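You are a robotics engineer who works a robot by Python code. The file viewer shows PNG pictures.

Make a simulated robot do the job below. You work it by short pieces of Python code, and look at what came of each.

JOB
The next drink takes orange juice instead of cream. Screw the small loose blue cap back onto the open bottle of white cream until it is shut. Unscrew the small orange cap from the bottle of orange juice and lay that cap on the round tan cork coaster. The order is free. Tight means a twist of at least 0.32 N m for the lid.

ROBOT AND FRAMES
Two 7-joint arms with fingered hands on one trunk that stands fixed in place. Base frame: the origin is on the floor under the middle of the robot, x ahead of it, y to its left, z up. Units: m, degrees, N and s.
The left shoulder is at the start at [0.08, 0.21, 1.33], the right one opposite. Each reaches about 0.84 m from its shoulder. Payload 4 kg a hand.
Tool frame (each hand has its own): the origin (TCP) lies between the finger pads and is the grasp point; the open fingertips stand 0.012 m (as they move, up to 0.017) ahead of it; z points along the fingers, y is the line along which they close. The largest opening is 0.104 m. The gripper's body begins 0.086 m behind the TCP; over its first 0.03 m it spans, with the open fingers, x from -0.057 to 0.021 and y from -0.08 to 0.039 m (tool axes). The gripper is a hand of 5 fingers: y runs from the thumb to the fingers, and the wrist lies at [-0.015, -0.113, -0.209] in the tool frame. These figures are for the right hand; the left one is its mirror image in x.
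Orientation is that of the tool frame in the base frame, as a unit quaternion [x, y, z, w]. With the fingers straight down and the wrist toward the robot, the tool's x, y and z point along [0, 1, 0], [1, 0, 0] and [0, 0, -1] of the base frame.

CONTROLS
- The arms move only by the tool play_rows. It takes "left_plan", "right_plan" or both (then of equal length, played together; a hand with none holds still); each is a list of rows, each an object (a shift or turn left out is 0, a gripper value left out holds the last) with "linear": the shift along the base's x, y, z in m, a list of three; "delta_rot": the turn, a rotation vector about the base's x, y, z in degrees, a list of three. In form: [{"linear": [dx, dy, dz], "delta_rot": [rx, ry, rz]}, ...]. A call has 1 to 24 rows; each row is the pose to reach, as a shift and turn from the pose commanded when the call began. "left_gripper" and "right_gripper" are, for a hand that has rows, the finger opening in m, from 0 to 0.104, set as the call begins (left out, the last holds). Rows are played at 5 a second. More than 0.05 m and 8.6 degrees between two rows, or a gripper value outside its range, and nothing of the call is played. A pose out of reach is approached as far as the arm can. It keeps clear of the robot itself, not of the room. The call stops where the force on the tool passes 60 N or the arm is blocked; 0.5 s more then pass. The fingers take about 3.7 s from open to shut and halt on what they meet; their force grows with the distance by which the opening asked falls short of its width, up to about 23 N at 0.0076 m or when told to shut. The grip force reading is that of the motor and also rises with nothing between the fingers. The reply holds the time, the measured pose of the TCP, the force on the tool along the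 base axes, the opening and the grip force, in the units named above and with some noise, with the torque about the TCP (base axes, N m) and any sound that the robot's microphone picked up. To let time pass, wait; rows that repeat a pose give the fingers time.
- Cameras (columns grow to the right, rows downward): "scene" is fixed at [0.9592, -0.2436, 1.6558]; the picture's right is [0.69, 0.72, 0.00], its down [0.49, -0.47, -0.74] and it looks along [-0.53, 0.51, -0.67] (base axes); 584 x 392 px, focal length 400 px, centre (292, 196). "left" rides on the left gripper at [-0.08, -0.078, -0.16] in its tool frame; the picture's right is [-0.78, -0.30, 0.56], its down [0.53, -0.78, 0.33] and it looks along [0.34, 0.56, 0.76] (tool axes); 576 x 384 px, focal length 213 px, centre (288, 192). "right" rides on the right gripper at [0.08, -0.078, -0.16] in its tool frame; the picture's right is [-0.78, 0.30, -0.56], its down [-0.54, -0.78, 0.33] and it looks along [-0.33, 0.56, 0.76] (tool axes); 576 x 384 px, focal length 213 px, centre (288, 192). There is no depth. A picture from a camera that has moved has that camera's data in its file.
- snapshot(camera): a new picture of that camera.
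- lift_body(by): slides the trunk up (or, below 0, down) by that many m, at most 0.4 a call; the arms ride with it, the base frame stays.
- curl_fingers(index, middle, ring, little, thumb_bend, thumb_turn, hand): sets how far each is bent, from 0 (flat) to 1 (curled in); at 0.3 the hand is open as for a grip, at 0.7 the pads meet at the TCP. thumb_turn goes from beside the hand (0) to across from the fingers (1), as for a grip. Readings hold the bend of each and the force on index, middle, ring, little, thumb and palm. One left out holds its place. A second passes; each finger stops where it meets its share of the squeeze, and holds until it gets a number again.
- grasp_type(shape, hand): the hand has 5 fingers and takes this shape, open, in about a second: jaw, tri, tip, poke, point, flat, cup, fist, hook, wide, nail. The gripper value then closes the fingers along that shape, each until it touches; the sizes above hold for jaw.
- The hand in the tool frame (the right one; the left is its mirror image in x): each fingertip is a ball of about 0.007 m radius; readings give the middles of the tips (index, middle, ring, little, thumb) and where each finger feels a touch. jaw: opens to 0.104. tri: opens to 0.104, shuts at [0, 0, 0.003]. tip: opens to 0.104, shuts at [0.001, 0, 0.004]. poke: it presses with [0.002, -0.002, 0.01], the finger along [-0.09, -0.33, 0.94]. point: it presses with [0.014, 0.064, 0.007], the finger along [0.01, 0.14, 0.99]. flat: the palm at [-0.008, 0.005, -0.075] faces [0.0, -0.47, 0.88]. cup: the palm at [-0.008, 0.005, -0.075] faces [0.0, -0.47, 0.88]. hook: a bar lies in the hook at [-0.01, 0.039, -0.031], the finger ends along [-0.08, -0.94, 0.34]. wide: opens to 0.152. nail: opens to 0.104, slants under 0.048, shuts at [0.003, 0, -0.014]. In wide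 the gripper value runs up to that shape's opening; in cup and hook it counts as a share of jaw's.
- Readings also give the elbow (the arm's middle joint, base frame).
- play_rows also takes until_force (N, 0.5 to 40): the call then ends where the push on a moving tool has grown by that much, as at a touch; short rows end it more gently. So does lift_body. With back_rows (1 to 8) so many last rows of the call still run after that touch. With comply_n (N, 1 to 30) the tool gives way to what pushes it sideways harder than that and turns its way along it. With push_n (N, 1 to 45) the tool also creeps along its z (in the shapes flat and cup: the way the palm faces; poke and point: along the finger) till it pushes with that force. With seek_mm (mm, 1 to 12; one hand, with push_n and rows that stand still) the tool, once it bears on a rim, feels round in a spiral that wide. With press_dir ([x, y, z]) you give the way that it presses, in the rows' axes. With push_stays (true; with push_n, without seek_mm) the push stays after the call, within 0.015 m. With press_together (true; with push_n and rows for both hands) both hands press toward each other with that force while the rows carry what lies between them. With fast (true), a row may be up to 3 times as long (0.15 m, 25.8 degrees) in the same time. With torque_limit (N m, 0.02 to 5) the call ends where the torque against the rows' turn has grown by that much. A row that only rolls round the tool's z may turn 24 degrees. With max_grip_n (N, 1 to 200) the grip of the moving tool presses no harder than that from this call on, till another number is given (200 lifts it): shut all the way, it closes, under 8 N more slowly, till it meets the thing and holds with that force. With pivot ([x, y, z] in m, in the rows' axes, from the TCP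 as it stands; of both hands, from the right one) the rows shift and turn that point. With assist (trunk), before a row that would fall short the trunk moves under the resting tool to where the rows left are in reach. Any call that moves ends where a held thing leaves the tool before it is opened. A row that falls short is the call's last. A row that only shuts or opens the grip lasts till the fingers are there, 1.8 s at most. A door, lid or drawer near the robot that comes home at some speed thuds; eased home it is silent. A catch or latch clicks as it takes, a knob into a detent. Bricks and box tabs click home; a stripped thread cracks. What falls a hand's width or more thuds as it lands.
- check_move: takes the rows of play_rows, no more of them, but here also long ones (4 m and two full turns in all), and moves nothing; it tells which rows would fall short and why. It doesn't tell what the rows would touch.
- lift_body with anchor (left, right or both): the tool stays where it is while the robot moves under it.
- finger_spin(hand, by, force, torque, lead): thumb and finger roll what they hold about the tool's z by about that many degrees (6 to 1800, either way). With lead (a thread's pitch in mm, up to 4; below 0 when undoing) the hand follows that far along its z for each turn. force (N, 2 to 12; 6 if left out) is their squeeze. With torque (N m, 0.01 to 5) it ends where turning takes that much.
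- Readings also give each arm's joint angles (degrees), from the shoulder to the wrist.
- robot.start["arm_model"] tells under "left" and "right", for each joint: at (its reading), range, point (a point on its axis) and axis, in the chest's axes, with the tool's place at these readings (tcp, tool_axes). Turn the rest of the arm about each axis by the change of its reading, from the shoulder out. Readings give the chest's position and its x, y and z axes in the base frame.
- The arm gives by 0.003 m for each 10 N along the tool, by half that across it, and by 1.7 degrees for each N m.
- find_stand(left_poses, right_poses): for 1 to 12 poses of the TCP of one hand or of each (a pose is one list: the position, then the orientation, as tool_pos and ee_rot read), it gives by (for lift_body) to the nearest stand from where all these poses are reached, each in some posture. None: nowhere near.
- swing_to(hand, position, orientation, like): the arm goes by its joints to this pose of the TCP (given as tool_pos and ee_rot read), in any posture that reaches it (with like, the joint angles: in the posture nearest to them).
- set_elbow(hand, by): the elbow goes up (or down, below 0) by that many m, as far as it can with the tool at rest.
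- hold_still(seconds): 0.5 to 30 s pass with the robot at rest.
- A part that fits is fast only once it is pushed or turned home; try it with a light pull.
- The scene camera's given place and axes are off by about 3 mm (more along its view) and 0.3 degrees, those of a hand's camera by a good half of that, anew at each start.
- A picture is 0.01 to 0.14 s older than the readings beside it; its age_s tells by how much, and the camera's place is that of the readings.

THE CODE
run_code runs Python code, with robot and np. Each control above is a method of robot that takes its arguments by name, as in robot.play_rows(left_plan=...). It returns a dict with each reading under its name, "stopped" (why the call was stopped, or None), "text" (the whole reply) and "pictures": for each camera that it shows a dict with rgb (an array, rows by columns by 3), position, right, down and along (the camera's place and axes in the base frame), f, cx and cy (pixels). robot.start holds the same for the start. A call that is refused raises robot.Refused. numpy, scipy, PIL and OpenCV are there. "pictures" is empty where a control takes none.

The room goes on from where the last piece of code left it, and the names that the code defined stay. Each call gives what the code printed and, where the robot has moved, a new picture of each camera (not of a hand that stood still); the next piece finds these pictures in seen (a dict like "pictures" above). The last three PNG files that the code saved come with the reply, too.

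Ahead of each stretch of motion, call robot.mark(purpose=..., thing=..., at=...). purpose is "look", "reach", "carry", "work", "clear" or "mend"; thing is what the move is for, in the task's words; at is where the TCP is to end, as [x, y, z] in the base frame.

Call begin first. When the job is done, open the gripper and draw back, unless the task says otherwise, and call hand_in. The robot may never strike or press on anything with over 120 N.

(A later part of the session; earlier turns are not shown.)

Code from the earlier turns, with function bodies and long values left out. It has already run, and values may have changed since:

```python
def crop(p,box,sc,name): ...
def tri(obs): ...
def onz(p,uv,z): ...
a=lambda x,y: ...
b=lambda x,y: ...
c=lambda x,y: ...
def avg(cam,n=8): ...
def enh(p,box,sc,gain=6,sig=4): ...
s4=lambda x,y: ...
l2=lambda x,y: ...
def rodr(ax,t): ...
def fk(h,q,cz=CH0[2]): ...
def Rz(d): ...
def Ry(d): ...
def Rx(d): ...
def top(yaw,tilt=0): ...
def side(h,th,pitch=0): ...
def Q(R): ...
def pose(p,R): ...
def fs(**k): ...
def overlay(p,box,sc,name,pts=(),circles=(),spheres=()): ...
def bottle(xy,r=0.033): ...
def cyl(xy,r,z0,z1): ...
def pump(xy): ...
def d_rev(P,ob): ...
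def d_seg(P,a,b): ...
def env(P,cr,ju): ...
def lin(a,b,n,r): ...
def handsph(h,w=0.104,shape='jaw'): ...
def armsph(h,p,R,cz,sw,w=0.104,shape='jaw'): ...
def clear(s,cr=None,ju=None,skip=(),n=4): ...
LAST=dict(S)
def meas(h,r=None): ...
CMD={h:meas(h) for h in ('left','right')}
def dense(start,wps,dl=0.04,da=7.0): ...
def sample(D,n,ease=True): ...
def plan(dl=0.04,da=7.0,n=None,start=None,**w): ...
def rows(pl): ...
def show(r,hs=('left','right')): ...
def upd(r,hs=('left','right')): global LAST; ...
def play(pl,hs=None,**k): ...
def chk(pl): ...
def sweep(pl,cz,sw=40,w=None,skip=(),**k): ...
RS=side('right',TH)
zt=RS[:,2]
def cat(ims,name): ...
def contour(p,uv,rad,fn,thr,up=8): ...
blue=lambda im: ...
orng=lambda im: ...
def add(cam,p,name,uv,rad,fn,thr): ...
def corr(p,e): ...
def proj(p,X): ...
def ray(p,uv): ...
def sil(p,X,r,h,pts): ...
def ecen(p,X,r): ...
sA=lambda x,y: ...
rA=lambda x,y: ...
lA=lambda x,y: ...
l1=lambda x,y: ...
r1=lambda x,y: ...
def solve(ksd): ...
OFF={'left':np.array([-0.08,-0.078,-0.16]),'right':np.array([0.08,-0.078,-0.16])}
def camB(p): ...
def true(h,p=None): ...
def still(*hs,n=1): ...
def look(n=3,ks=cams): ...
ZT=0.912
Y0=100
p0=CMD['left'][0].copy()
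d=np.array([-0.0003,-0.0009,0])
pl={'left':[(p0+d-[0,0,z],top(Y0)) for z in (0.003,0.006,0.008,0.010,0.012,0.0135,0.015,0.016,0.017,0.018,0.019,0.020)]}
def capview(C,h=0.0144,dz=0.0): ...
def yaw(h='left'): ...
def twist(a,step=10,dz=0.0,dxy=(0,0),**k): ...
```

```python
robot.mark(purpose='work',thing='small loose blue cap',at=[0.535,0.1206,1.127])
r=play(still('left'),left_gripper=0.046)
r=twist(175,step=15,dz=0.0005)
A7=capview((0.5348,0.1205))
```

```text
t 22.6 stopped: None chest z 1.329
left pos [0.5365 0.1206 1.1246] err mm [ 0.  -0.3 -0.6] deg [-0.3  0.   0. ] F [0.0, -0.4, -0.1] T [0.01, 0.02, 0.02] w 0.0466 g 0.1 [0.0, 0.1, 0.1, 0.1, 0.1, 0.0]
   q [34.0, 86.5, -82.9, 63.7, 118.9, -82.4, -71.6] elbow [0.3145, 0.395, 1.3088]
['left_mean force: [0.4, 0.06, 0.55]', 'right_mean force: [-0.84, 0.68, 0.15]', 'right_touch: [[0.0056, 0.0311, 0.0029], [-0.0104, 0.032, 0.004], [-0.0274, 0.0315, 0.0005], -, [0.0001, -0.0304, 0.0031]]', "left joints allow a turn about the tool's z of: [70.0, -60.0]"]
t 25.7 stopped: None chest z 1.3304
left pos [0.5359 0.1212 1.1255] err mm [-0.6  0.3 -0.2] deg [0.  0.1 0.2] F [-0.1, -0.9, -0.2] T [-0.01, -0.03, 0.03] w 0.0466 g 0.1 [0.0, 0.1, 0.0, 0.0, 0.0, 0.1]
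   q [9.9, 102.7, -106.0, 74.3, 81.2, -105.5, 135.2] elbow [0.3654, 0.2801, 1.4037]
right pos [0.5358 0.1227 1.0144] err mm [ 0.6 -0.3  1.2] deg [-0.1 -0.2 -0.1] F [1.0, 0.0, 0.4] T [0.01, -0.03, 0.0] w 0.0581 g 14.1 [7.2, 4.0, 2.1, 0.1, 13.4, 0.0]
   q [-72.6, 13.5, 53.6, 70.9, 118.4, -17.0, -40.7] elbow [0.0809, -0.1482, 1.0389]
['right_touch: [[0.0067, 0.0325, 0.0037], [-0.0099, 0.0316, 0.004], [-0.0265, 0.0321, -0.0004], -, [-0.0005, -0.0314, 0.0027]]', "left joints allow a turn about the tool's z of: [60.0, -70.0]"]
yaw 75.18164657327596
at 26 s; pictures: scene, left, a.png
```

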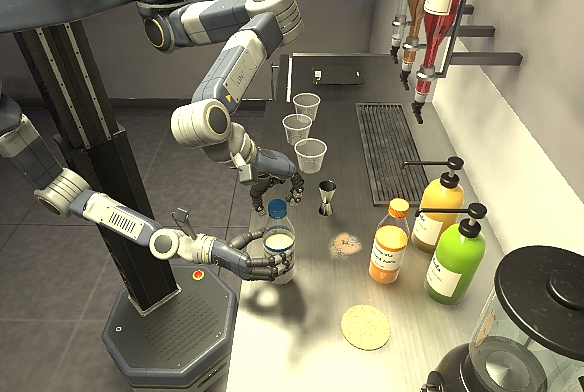

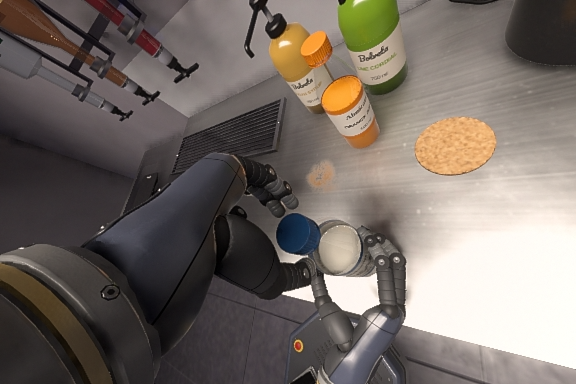

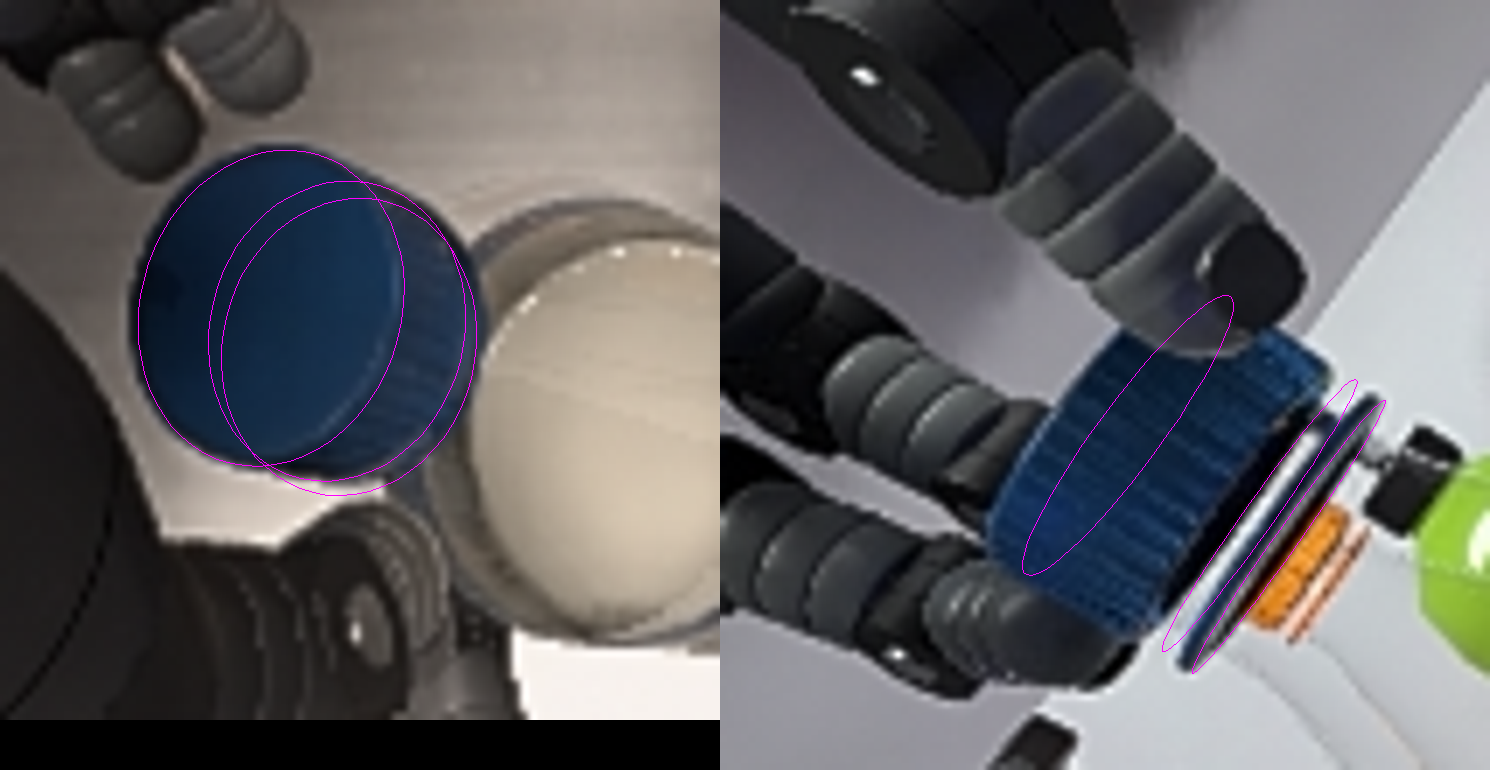

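```python
r=play(still('left','right'),left_gripper=0.0,right_gripper=0.0,max_grip_n=22)
r=twist(-184,step=8,push_n=2,torque_limit=0.28)
A8=capview((0.5348,0.1205))
```

```text
t 27.2 stopped: None chest z 1.3304
left pos [0.5353 0.1207 1.1252] err mm [-1.2 -0.2 -0.5] deg [0.  0.2 0.1] F [1.3, 0.7, -0.3] T [0.02, -0.03, 0.01] w 0.0282 g 16.8 [7.5, 6.3, 0.1, 0.1, 12.9, 0.0]
   q [10.0, 102.6, -106.0, 74.6, 81.1, -105.4, 135.3] elbow [0.3654, 0.2801, 1.4037]
right pos [0.5368 0.1205 1.013 ] err mm [ 1.6 -2.5 -0.2] deg [ 0.  -0.3 -0.1] F [1.2, -1.2, -0.9] T [0.0, -0.06, 0.01] w 0.0546 g 22.3 [12.9, 6.3, 3.1, 0.1, 20.7, 0.0]
   q [-72.5, 13.5, 53.6, 70.9, 118.4, -17.1, -40.8] elbow [0.0809, -0.1482, 1.0389]
['left_mean force: [-0.02, 0.31, 0.33]', 'left_touch: [[-0.0077, 0.0157, 0.0036], [0.006, 0.015, 0.0037], -, -, [-0.0008, -0.0179, 0.0019]]', 'right_mean force: [0.32, -0.65, 0.07]', 'right_touch: [[0.0055, 0.0325, 0.0047], [-0.0115, 0.0334, 0.004], [-0.0265, 0.0319, -0.0001], -, [0.0008, -0.031, 0.0028]]', "left joints allow a turn about the tool's z of: [60.0, -70.0]", "right joints allow a turn about the tool's z of: [0.0, -80.0]"]
t 30.0 stopped: stopped in row 10 (left hand): the torque grew by the amount asked; the commanded pose is now the measured one chest z 1.3303
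left pos [0.5371 0.1222 1.1253] err mm [0. 0. 0.] deg [ 0.2 -0.5  0. ] F [0.2, 1.0, 0.2] T [0.06, -0.07, 0.27] w 0.0246 g 21.9 [14.2, 11.1, 0.0, 0.0, 21.6, 0.0]
   q [35.6, 103.3, -100.4, 101.6, 63.2, -67.1, 80.4] elbow [0.3052, 0.3934, 1.4039]
right pos [0.5376 0.12   1.0146] err mm [ 2.4 -3.   1.4] deg [ 0.1  0.  -1. ] F [-0.9, 0.3, -0.2] T [0.01, -0.01, -0.34] w 0.0539 g 21.6 [11.7, 6.5, 2.7, 0.2, 21.9, 0.0]
   q [-73.6, 13.4, 54.5, 71.4, 119.6, -16.0, -41.8] elbow [0.0812, -0.1469, 1.0351]
['left_touch: [[-0.0079, 0.0171, 0.0041], [0.0062, 0.0149, 0.0068], -, -, [-0.0058, -0.0174, 0.0028]]', 'right_touch: [[0.0061, 0.0324, 0.0041], [-0.0103, 0.0316, 0.004], [-0.0269, 0.0317, 0.0], -, [0.0003, -0.0308, 0.0032]]', "left joints allow a turn about the tool's z of: [170.0, -140.0]", 'stopped in row 10 (left hand): the torque grew by the amount asked; the commanded pose is now the measured one']
yaw 4.943305968029189
at 30 s; pictures: scene, right, left, a.png
```

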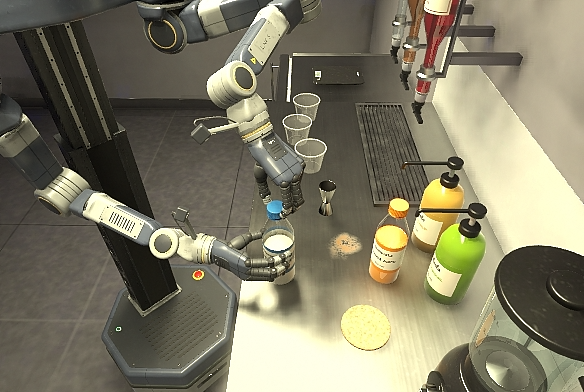

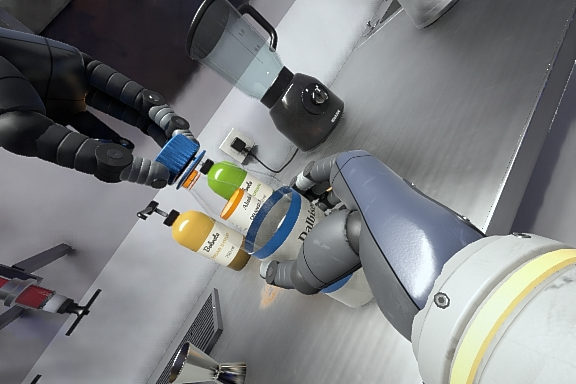

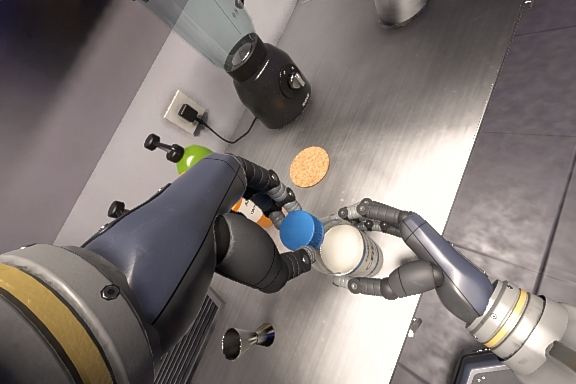

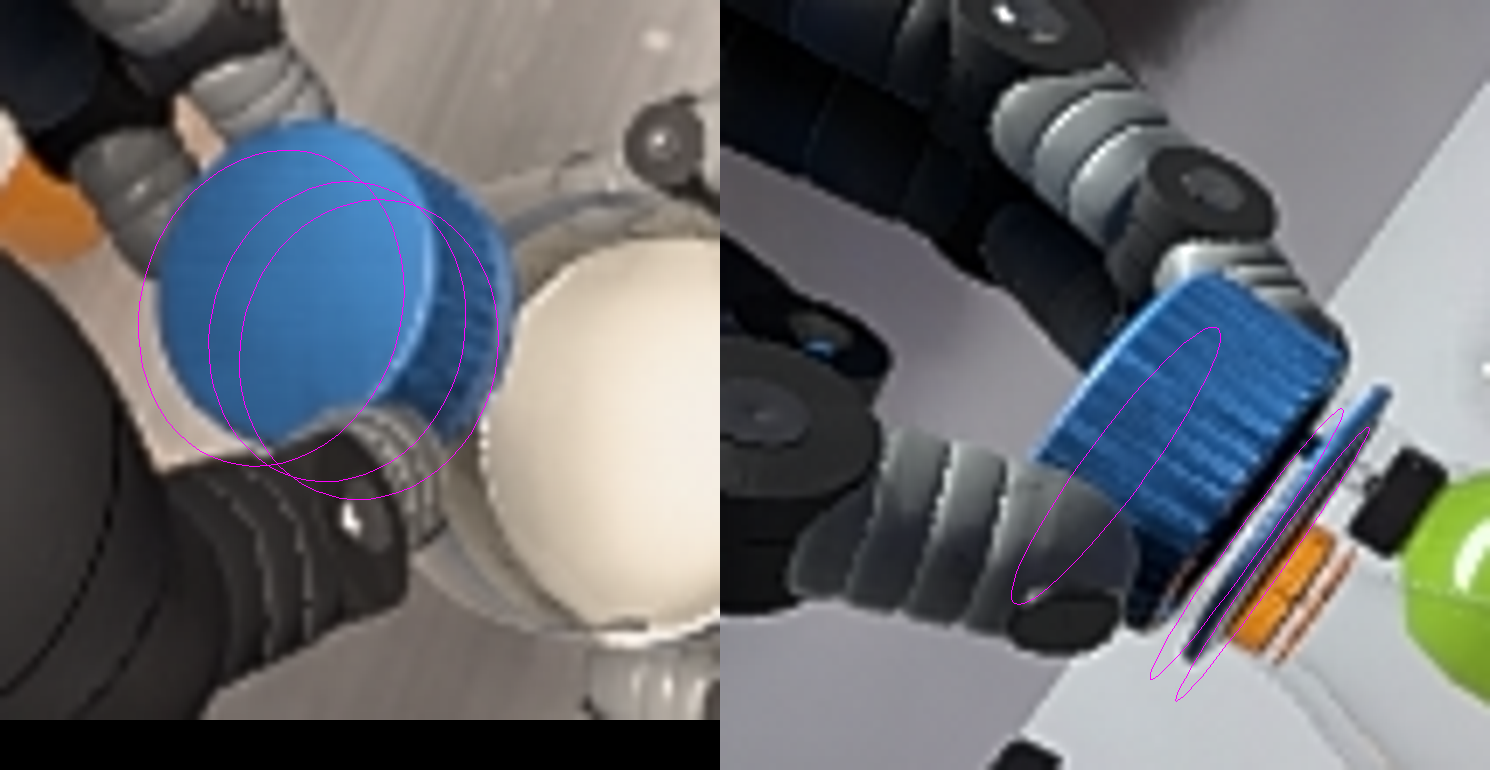

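```python
r=twist(-12,step=1.5,torque_limit=0.15)
print(r['left_fingertips'])
A9=capview((0.5348,0.1205))
```

```text
t 32.8 stopped: None chest z 1.3307
left pos [0.5379 0.1215 1.1256] err mm [ 0.8 -0.7  0.3] deg [-0.2 -0.5 -0.4] F [6.9, 0.1, 1.6] T [-0.01, -0.04, 0.01] w 0.0011 g 22.6 [8.9, 0.1, 0.1, 0.0, 0.0, 0.0]
   q [40.0, 102.5, -99.6, 101.5, 66.0, -58.1, 65.3] elbow [0.2913, 0.4129, 1.3954]
right pos [0.5336 0.1205 1.0161] err mm [-1.6 -2.5  2.9] deg [-0.1 -0.9 -0.3] F [-9.2, -1.0, 2.1] T [-0.1, -0.54, -0.08] w 0.0527 g 22.0 [9.1, 5.0, 2.9, 0.1, 24.8, 0.1]
   q [-73.9, 13.4, 55.1, 71.2, 120.1, -17.5, -43.1] elbow [0.0809, -0.1492, 1.0364]
['left_touch: [[-0.0052, -0.001, 0.0021], -, -, -, -]', 'right_touch: [[0.0063, 0.0297, 0.0033], [-0.011, 0.0314, 0.0041], [-0.0273, 0.0318, 0.0], -, [-0.001, -0.0333, 0.002]]', "left joints allow a turn about the tool's z of: [160.0, -150.0]"]
yaw -7.455204689499119
[[-0.0078, 0.0024, 0.0021], [0.0069, 0.0084, 0.0051], [0.0248, -0.0052, -0.0668], [0.0373, -0.0063, -0.0701], [0.0039, 0.0019, -0.0019]]
at 33 s; pictures: scene, right, left, a.png
```

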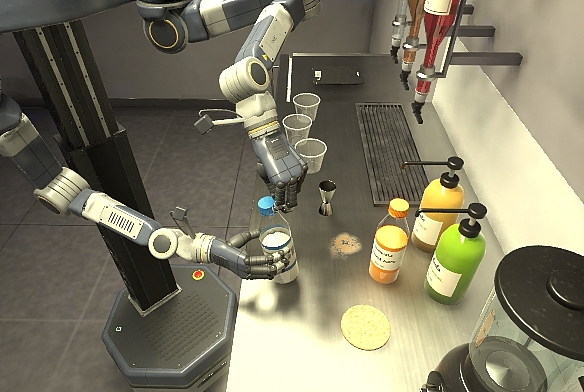

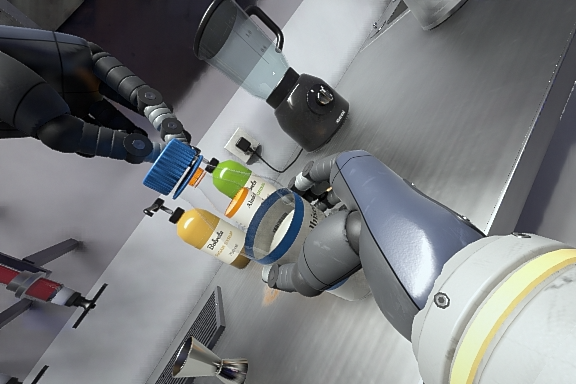

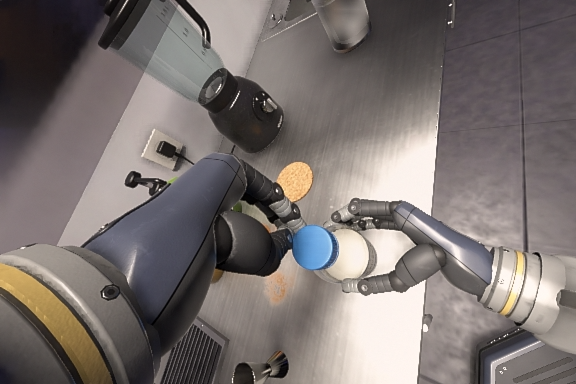

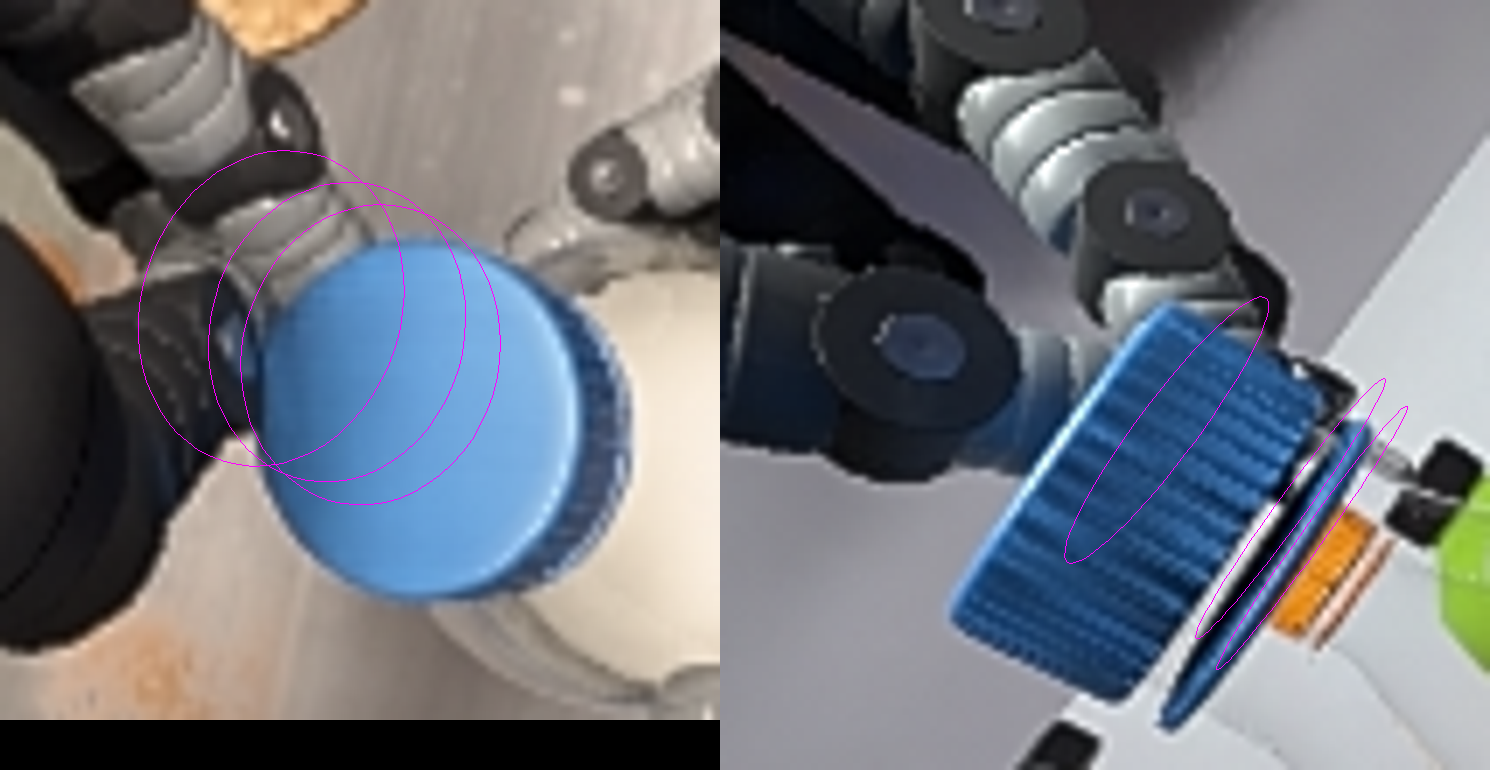

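```python
p,R=CMD['left']
robot.mark(purpose='mend',thing='small loose blue cap',at=[0.541,0.124,1.147])
r=play({'left':[(p+[0.004,0.004,0.002],R),(p+[0.006,0.006,0.010],R),(p+[0.005,0.005,0.018],R),(p+[0.004,0.003,0.022],R)]},hs=('left','right'))
A10=look()
cs=[((0.5352,0.1215,ZT),0.0335),((0.5352,0.1215,1.036),0.034),((0.5352,0.1215,1.127),0.0175)]
cat([overlay(A10['scene'],(240,180,320,295),7,None,circles=cs),overlay(A10['right'],(110,95,390,340),3,None,circles=cs)],'a.png')
```

```text
t 34.2 stopped: stopped in row 3 (left hand): the held thing left the tool; the commanded pose is now the measured one chest z 1.3315
left pos [0.5446 0.1258 1.1388] err mm [0. 0. 0.] deg [0. 0. 0.] F [3.4, 0.7, -0.2] T [0.03, -0.07, 0.07] w 0.0001 g 21.9 [0.0, 0.0, 0.1, 0.0, 0.0, 0.0]
   q [40.8, 103.5, -97.7, 100.5, 68.8, -58.5, 62.2] elbow [0.2879, 0.4147, 1.4014]
right pos [0.536  0.1209 1.0159] err mm [ 0.8 -2.1  2.7] deg [-0.3 -1.5 -0.4] F [-2.9, -1.1, -0.8] T [-0.04, -0.38, -0.02] w 0.0526 g 21.7 [11.1, 5.5, 2.5, 0.1, 22.2, 0.0]
   q [-74.0, 13.6, 55.8, 70.8, 120.6, -18.2, -44.5] elbow [0.0813, -0.1459, 1.0366]
['right_touch: [[0.0043, 0.0306, 0.0038], [-0.0113, 0.0324, 0.004], [-0.0273, 0.0317, -0.0009], -, [0.0004, -0.032, 0.0032]]', "left joints allow a turn about the tool's z of: [150.0, -150.0]", 'stopped in row 3 (left hand): the held thing left the tool; the commanded pose is now the measured one']
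at 34 s; pictures: scene, left, a.png
```

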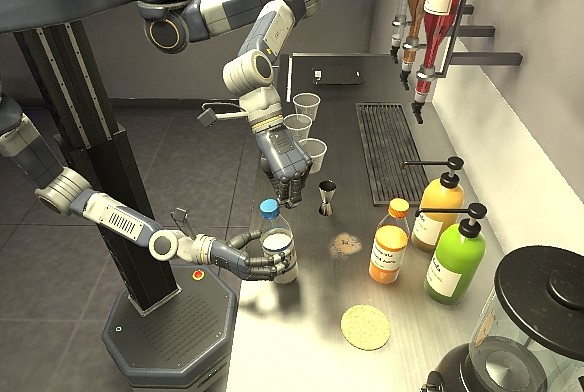

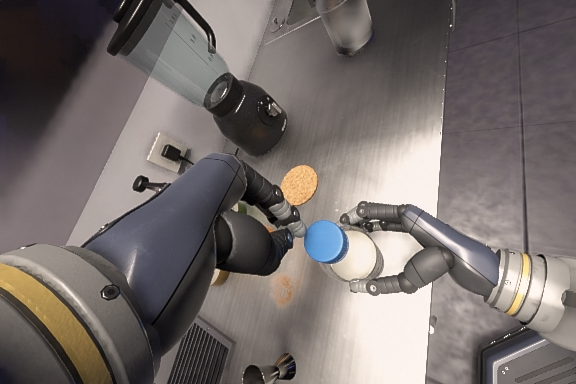

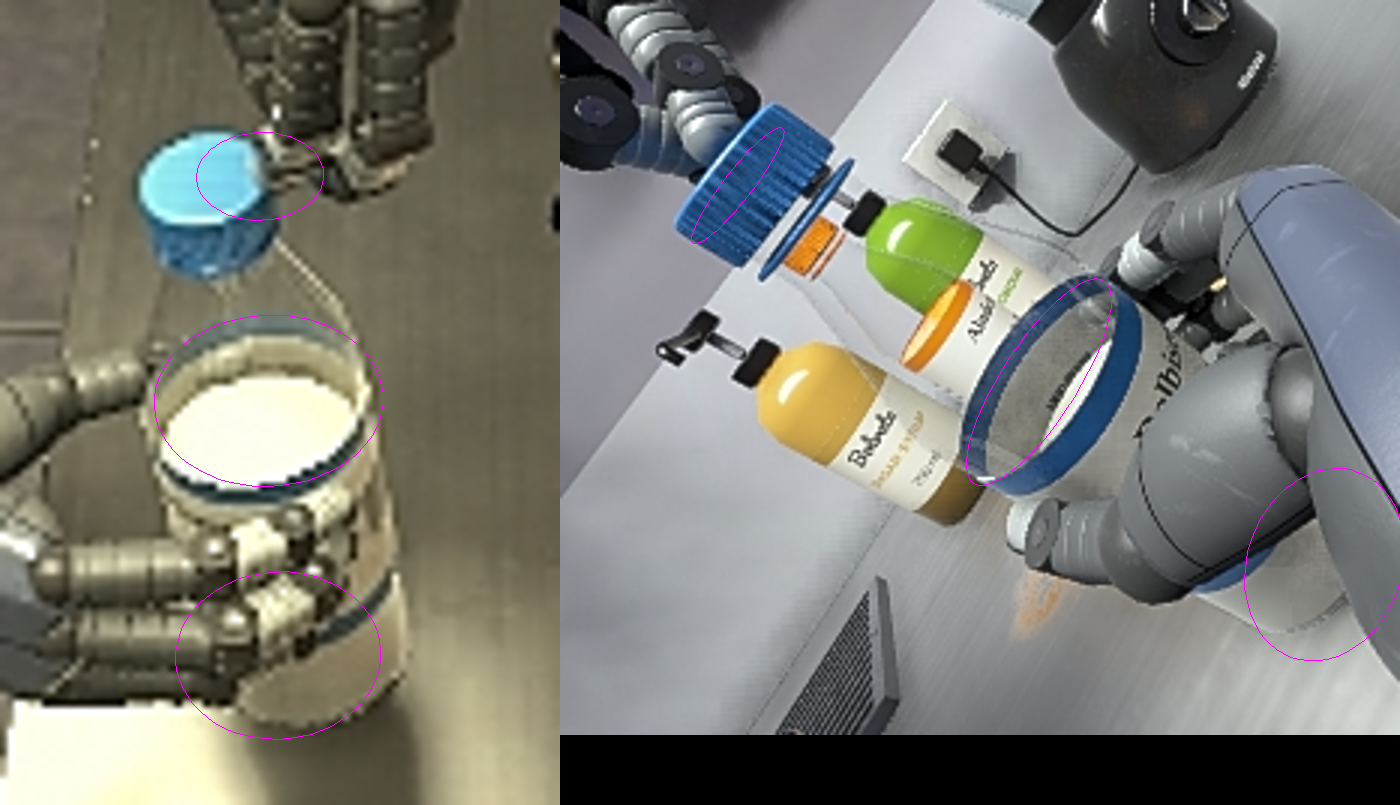

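```python
p=CMD['left'][0]
robot.mark(purpose='mend',thing='small loose blue cap',at=[0.543,0.125,1.156])
r=play({'left':[(p+[0.002,0.002,0.012],top(-5)),(p+[0.001,0.001,0.017],top(2)),(p+[0,0,0.018],top(10)),(p+[-0.002,-0.001,0.018],top(18)),(p+[-0.003,-0.001,0.017],top(25)),(p+[-0.004,-0.001,0.016],top(30))]},hs=('left','right'),left_gripper=0.052)
A10=look()
cat([overlay(A10['scene'],(240,180,320,295),7,None,circles=cs),overlay(A10['right'],(110,95,390,340),3,None,circles=cs)],'a.png')
```

```text
t 35.9 stopped: None chest z 1.332
left pos [0.5384 0.1249 1.1545] err mm [-2.2  0.1 -0.3] deg [-0.1 -0.1  0.2] F [-0.7, -0.1, -0.4] T [0.0, -0.03, -0.01] w 0.052 g 0.0 [0.1, 0.0, 0.0, 0.0, 0.0, 0.0]
   q [27.1, 104.5, -96.4, 95.5, 67.1, -88.0, 100.1] elbow [0.3288, 0.3604, 1.4089]
right pos [0.536  0.1193 1.0154] err mm [ 0.8 -3.7  2.2] deg [-0.2 -0.7 -0.6] F [0.6, 0.1, -2.6] T [0.01, -0.04, -0.01] w 0.0529 g 21.6 [11.7, 6.0, 3.5, 0.0, 21.5, 0.1]
   q [-73.7, 13.5, 55.1, 70.9, 120.0, -17.5, -43.1] elbow [0.0821, -0.1481, 1.0373]
['right_touch: [[0.0045, 0.032, 0.0046], [-0.0113, 0.0319, 0.0051], [-0.0281, 0.0308, -0.0001], -, [0.0006, -0.0309, 0.0025]]', "left joints allow a turn about the tool's z of: [180.0, -110.0]"]
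at 36 s; pictures: scene, left, a.png
```

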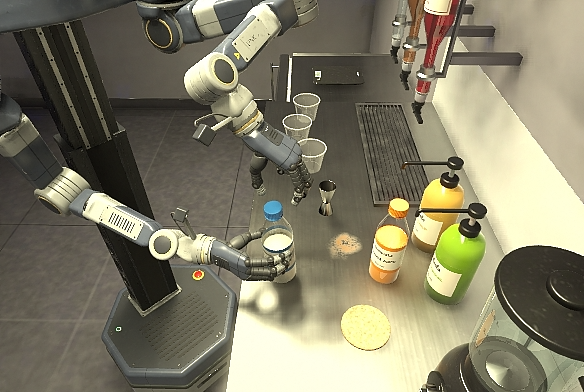

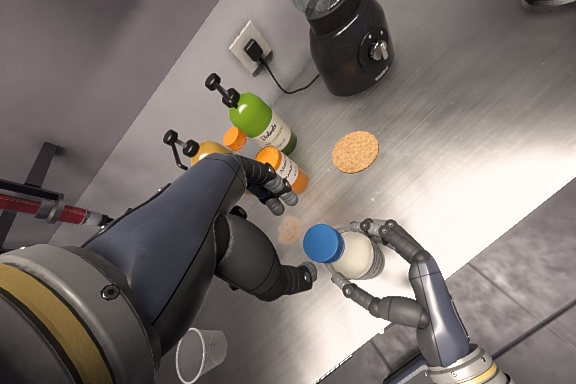

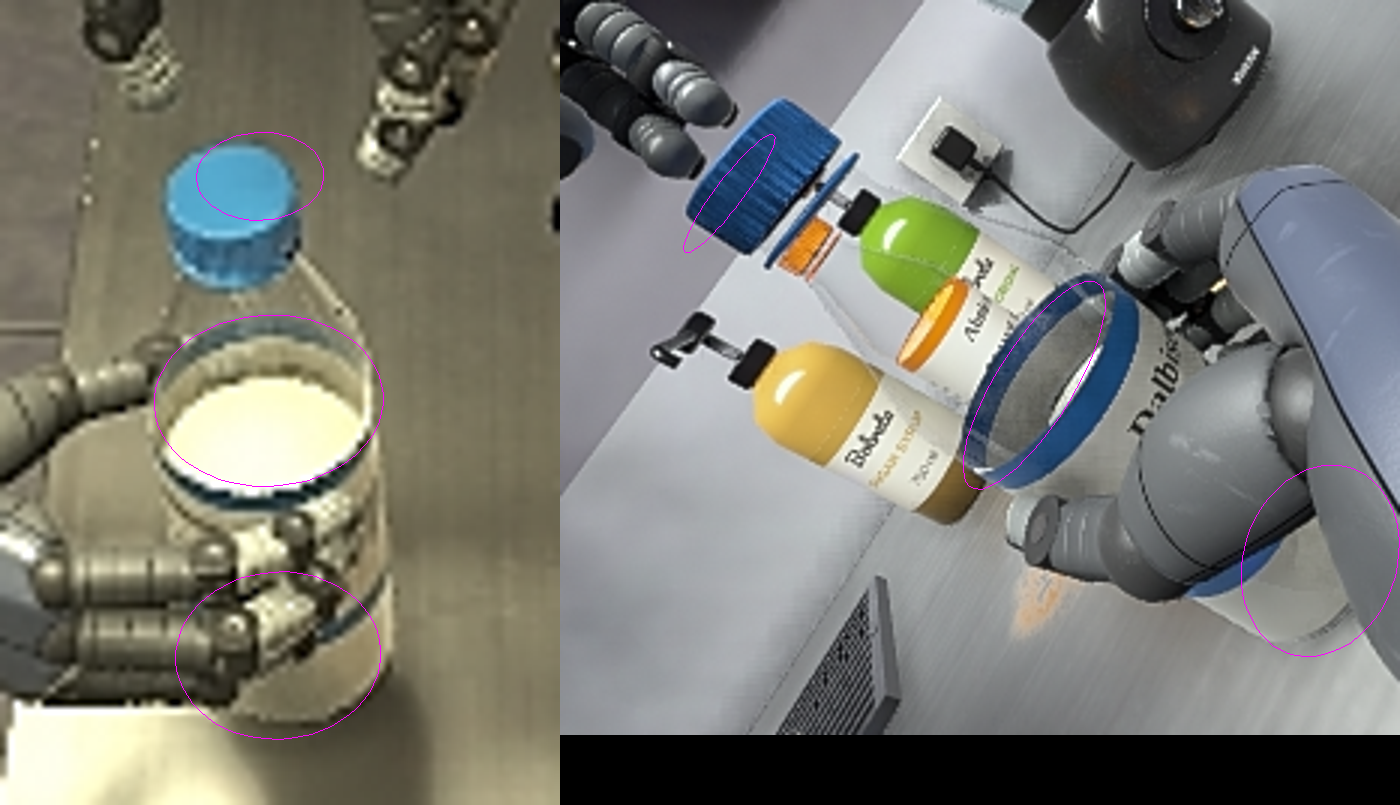

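```python
p,R=CMD['right']
robot.mark(purpose='mend',thing='bottle of white cream',at=[0.535,0.122,1.012])
r=play({'right':[(p-[0,0,0.001],R)]*5},right_gripper=0.082)
A11=look()
cat([overlay(A11['scene'],(240,180,320,295),6,None,circles=cs),overlay(A11['right'],(110,95,330,325),3,None,circles=cs)],'a.png')
overlay(A11['left'],(260,180,420,320),6,'b.png',circles=cs)
```

```text
t 37.8 stopped: None chest z 1.332
right pos [0.5359 0.1191 1.0156] err mm [ 0.7 -3.9  3.4] deg [-0.2 -0.7 -0.6] F [0.4, 0.1, 0.1] T [0.04, -0.01, 0.04] w 0.0833 g 0.1 [0.0, 0.0, 0.0, 0.0, 0.0, 0.0]
   q [-73.6, 13.5, 55.1, 70.9, 120.0, -17.5, -43.1] elbow [0.0821, -0.1481, 1.0373]
['left_mean force: [-0.12, -0.02, -0.14]', 'right_mean force: [-0.1, 0.32, -0.28]', "right joints allow a turn about the tool's z of: [0.0, -80.0]"]
at 38 s; pictures: scene, right, a.png, b.png
```

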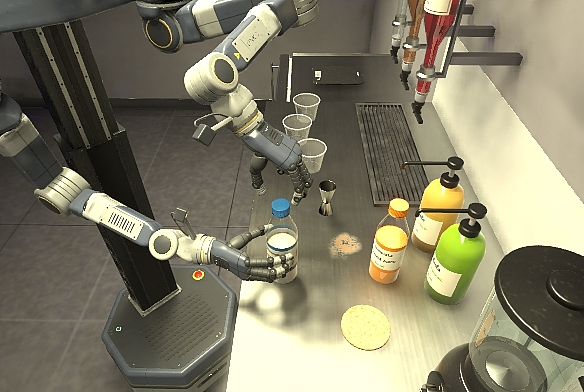

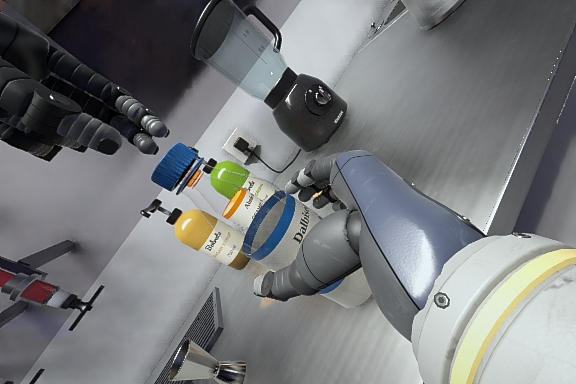

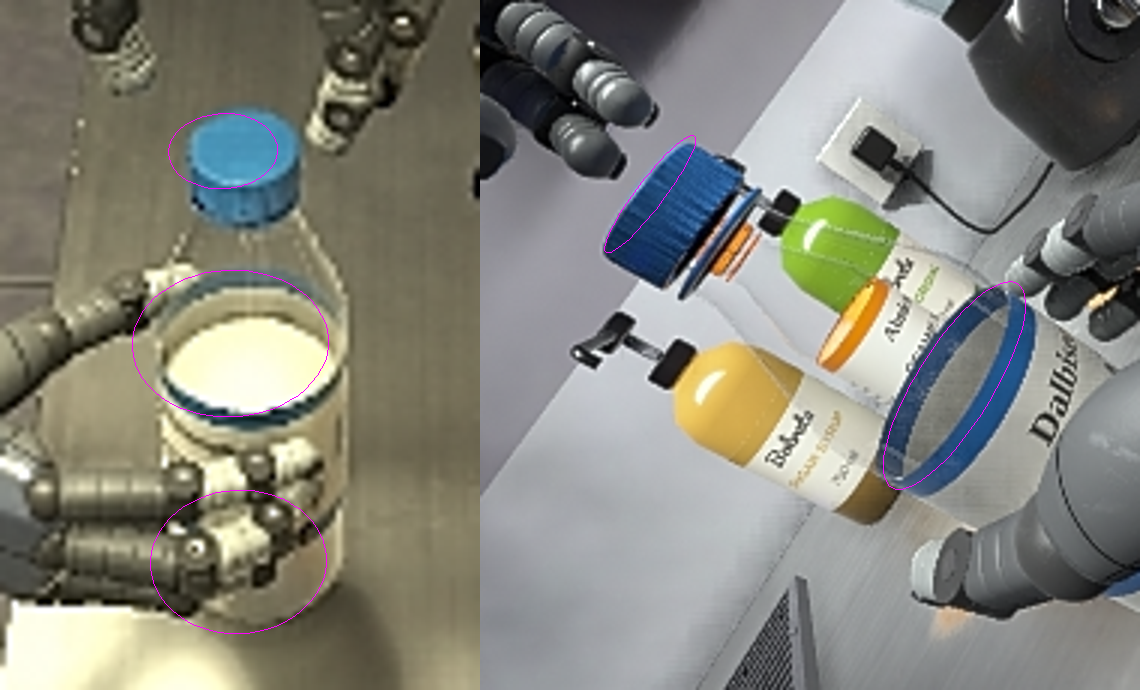

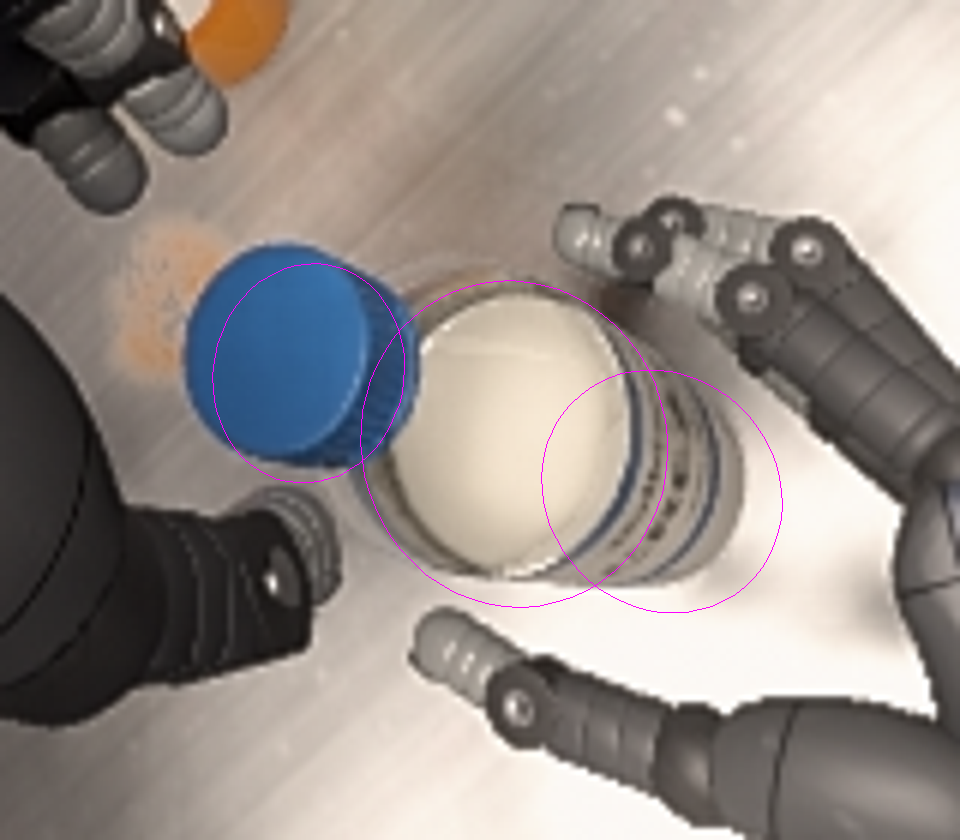

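```python
X,e=tri([(A11['scene'],(240+244/6,180+146/6)),(A11['left'],(260+277/6,180+351/6)),(A11['right'],(110+168/3,95+199/3))]);print(X,e)
for h in OFF: CMD[h]=meas(h)
def play(pl,hs=None,**k):
    r=robot.play_rows(**rows(pl),**k)
    for h,v in pl.items(): CMD[h]=v[-1]
    if r['stopped']:
        for h in (OFF if 'measured one' in r['stopped'] else pl): CMD[h]=meas(h,r)
    return upd(r,hs or tuple(pl))
C2=X[:2]
G=np.array([*C2,1.036])-0.001*zt
robot.mark(purpose='mend',thing='bottle of white cream',at=[float(v) for v in G])
r=play(plan(dl=0.015,right=[(G,RS)]))
r=play(still('right',n=2),right_gripper=0.0,max_grip_n=200)
print(r['right_fingertips'])
```

```text
[0.5383 0.127  1.1278] [array([-0.3, -0.1]), array([-0.4, -0.5]), array([0.5, 0.3])]
t 38.9 stopped: None chest z 1.332
right pos [0.5389 0.1265 1.0352] err mm [ 0.9  0.5 -0.8] deg [ 0.1 -0.4  0.1] F [0.0, -1.2, 0.1] T [-0.04, -0.03, 0.0] w 0.0833 g 0.0 [0.1, 0.0, 0.0, 0.1, 0.0, 0.1]
   q [-69.2, 13.4, 48.2, 73.8, 111.6, -14.3, -32.6] elbow [0.0885, -0.1512, 1.0383]
["right joints allow a turn about the tool's z of: [0.0, 0.0]"]
t 40.7 stopped: None chest z 1.332
right pos [0.5393 0.1263 1.0354] err mm [ 1.3  0.3 -0.6] deg [-0.  -0.5  0.1] F [0.5, 0.3, -0.4] T [-0.06, -0.14, 0.0] w 0.0538 g 23.1 [11.7, 6.4, 2.8, 1.8, 22.3, 0.1]
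   q [-69.3, 13.4, 48.5, 73.8, 111.9, -14.5, -33.1] elbow [0.0885, -0.1512, 1.0383]
['left_mean force: [0.0, 0.17, 0.04]', 'right_mean force: [0.45, 0.01, 0.02]', 'right_touch: [[0.0067, 0.0308, 0.0046], [-0.0115, 0.0313, 0.0034], [-0.0278, 0.0302, -0.0002], [-0.0421, 0.0287, -0.0099], [0.0001, -0.0331, 0.0031]]', "right joints allow a turn about the tool's z of: [0.0, 0.0]"]
[[0.0066, 0.034, 0.0047], [-0.0105, 0.0369, 0.0044], [-0.0279, 0.0358, -0.0005], [-0.042, 0.0328, -0.0118], [-0.0004, -0.0376, 0.0019]]
at 41 s; pictures: scene, right
```

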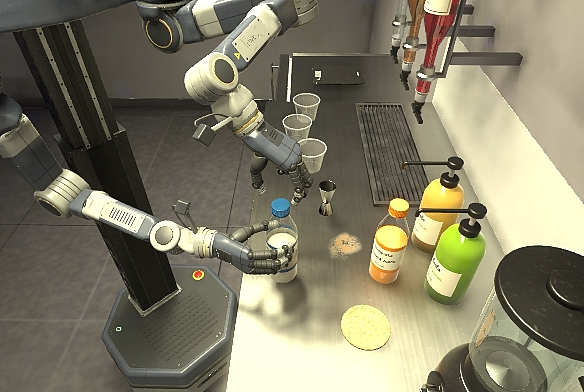

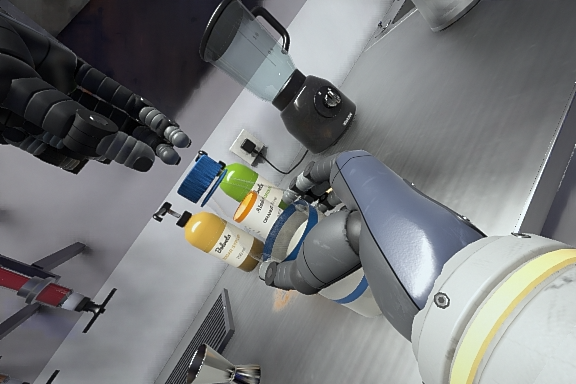

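```python
r=play(still('right',n=4),push_n=10,press_dir=[0,0,-1],push_stays=True)
CMD['right']=(meas('right')[0],RS)
print(r['right_fingertips'])
A12=look()
cs=[((*C2,ZT),0.0335),((*C2,1.036),0.034),((*C2,1.1278),0.0175)]
cat([overlay(A12['scene'],(240,180,320,295),6,None,circles=cs),overlay(A12['right'],(110,95,330,325),3,None,circles=cs)],'a.png')
overlay(A12['left'],(260,180,420,320),6,'b.png',circles=cs)
```

```text
t 41.8 stopped: None chest z 1.3315
right pos [0.5378 0.1279 1.0339] err mm [-0.2  1.9 -2.1] deg [ 0.5 -1.1  0.1] F [-0.3, -0.7, 10.0] T [-0.09, -0.27, -0.07] w 0.0528 g 23.1 [11.7, 6.3, 2.9, 2.8, 22.6, 0.0]
   q [-70.3, 14.2, 50.5, 72.6, 114.6, -15.8, -36.7] elbow [0.0851, -0.1458, 1.0393]
['left_mean force: [-0.04, -0.07, -0.06]', 'right_mean force: [0.69, -0.82, 7.26]', 'right_still pressing with: 10', 'right_touch: [[0.0065, 0.0316, 0.0035], [-0.0102, 0.0304, 0.0042], [-0.0278, 0.0297, -0.0007], [-0.0412, 0.0297, -0.0096], [0.0006, -0.033, 0.0023]]', "right joints allow a turn about the tool's z of: [0.0, -90.0]"]
[[0.0066, 0.034, 0.0047], [-0.0109, 0.0348, 0.0045], [-0.0265, 0.0349, 0.0004], [-0.0407, 0.033, -0.0137], [0.0007, -0.0369, 0.0029]]
at 42 s; pictures: scene, a.png, b.png
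```

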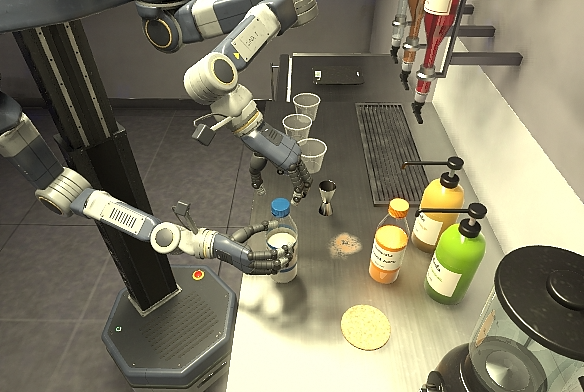

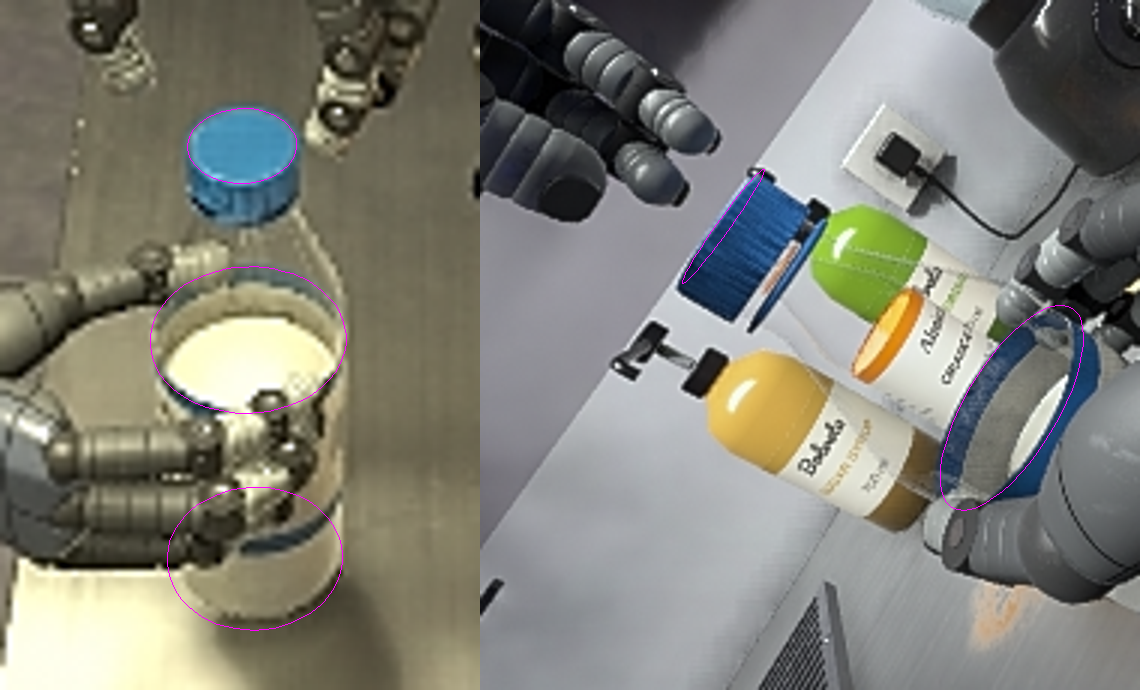

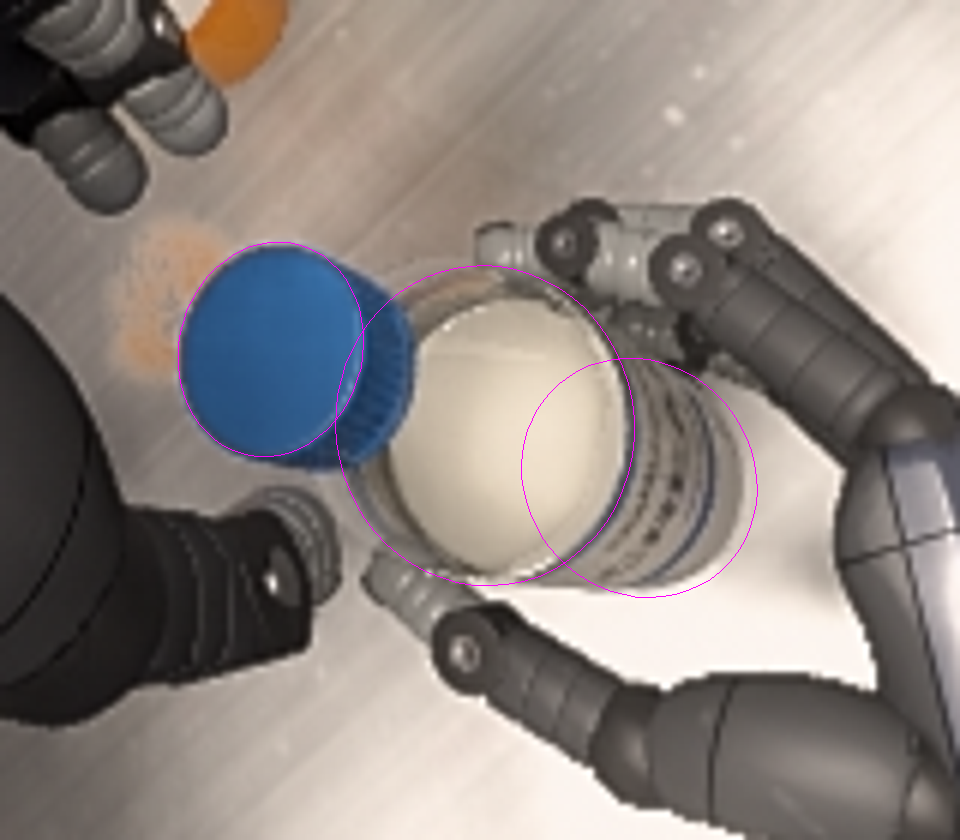

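```python
robot.mark(purpose='mend',thing='small loose blue cap',at=[0.5386,0.126,1.1258])
r=play(plan(dl=0.012,left=[([0.5386,0.126,1.1258],top(30))]))
T0=np.array(r['left_torque'])
r=play(still('left',n=3),left_gripper=0.0,max_grip_n=200,hs=('left','right'))
print(r['left_fingertips'])
robot.mark(purpose='work',thing='small loose blue cap',at=[0.5386,0.126,1.1258])
def nudge(a,n=2):
    global LAST
    r=robot.play_rows(left_plan=[{'delta_rot':[0,0,a*(i+1)/n]} for i in range(n)]);LAST=r
    CMD['left']=(CMD['left'][0],Rz(a)@CMD['left'][1]) if not r['stopped'] else meas('left')
    print(r['clock'],r['stopped'],'yaw %.1f'%yaw(),'F',r['left_ft_force'],'T',r['left_torque'],'RT',r['right_torque'],'RF',r['right_ft_force'],'w',r['left_gripper_width'],r['left_finger forces'],'\n   ',[r['left_fingertips'][i] for i in (0,1,4)],r.get('left_touch'))
    return r
if r['left_gripper_width']>0.022:
    for a in (-5,-3,-3):
        r=nudge(a)
        if r['stopped'] or r['left_torque'][2]>0.38 or np.hypot(*r['left_ft_force'][:2])>5 or r['left_gripper_width']<0.022: break
A13=capview(C2)
```

```text
t 43.4 stopped: None chest z 1.3302
left pos [0.5377 0.1249 1.1259] err mm [-0.9 -1.1  0.1] deg [-0.1 -0.1 -0. ] F [0.2, -0.3, 0.3] T [0.03, 0.03, -0.02] w 0.0521 g 0.0 [0.0, 0.0, 0.0, 0.0, 0.0, 0.0]
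   q [26.7, 102.0, -100.0, 95.6, 64.2, -85.3, 102.2] elbow [0.3337, 0.3567, 1.3976]
['right_still pressing with: 10', 'right_touch: [[0.0061, 0.0318, 0.0041], [-0.0094, 0.0315, 0.0044], [-0.0267, 0.0303, 0.0005], [-0.0411, 0.0296, -0.0094], [0.0014, -0.0335, 0.0033]]', "left joints allow a turn about the tool's z of: [190.0, -110.0]"]
t 45.6 stopped: None chest z 1.3302
left pos [0.538  0.1259 1.1241] err mm [-0.6 -0.1 -1.7] deg [-0.1 -0.1 -0. ] F [1.0, -0.5, 0.1] T [0.0, 0.01, -0.04] w 0.0285 g 16.2 [7.5, 6.2, 0.0, 0.0, 13.5, 0.0]
   q [26.9, 102.0, -100.0, 95.7, 64.2, -85.2, 102.1] elbow [0.3319, 0.3588, 1.3964]
right pos [0.5375 0.1282 1.0339] err mm [-0.3  0.3  0. ] deg [ 0.6 -0.8  0.1] F [0.2, -0.1, 11.2] T [-0.1, -0.15, -0.02] w 0.0523 g 23.3 [12.1, 6.3, 3.0, 2.4, 23.0, 0.0]
   q [-69.9, 14.0, 49.7, 72.9, 113.7, -15.4, -35.3] elbow [0.0871, -0.1469, 1.0341]
['left_mean force: [0.54, -0.16, -0.04]', 'left_touch: [[-0.006, 0.0146, 0.0029], [0.0083, 0.0171, 0.0026], -, -, [-0.0005, -0.017, 0.0022]]', 'right_mean force: [0.04, -1.13, 10.5]', 'right_still pressing with: 10', 'right_touch: [[0.0078, 0.031, 0.0038], [-0.0098, 0.0313, 0.0044], [-0.0266, 0.0299, 0.0], [-0.0411, 0.029, -0.0098], [0.0013, -0.0333, 0.0024]]', "left joints allow a turn about the tool's z of: [190.0, -110.0]"]
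[[-0.0087, 0.0192, 0.0043], [0.0089, 0.0215, 0.0046], [0.0254, -0.007, -0.0631], [0.0363, -0.007, -0.068], [-0.0002, -0.0221, 0.0027]]
46.5 None yaw 25.4 F [-1.2, 0.0, -0.1] T [0.03, -0.04, 0.13] RT [-0.08, -0.1, -0.07] RF [0.3, -0.8, 11.2] w 0.0278 [10.2, 9.5, 0.1, 0.1, 19.3, 0.1] 
    [[-0.0079, 0.0188, 0.004], [0.0088, 0.022, 0.0031], [-0.0016, -0.0219, 0.0014]] [[-0.0073, 0.0154, 0.0031], [0.0077, 0.017, 0.0032], None, None, [-0.0006, -0.0167, 0.0021]]
47.4 None yaw 22.3 F [-1.0, -0.1, 0.2] T [0.01, 0.03, 0.16] RT [-0.07, -0.06, -0.11] RF [0.8, -0.3, 8.9] w 0.0276 [10.6, 9.7, 0.0, 0.0, 21.6, 0.0] 
    [[-0.0079, 0.0188, 0.004], [0.0102, 0.0209, 0.0025], [-0.0025, -0.0219, 0.0027]] [[-0.0069, 0.0152, 0.0021], [0.008, 0.017, 0.0037], None, None, [-0.0014, -0.0164, 0.0015]]
48.0 None yaw 19.8 F [-0.3, -0.8, 1.0] T [0.02, -0.07, 0.22] RT [-0.09, -0.12, -0.24] RF [-0.1, 0.7, 9.9] w 0.0272 [8.2, 10.7, 0.0, 0.0, 21.2, 0.0] 
    [[-0.0096, 0.0184, 0.0038], [0.0102, 0.0209, 0.0025], [-0.0024, -0.0213, 0.0018]] [[-0.0067, 0.0152, 0.0037], [0.0089, 0.0173, 0.003], None, None, [-0.0013, -0.0175, 0.0028]]
at 48 s; pictures: scene, left, a.png
```

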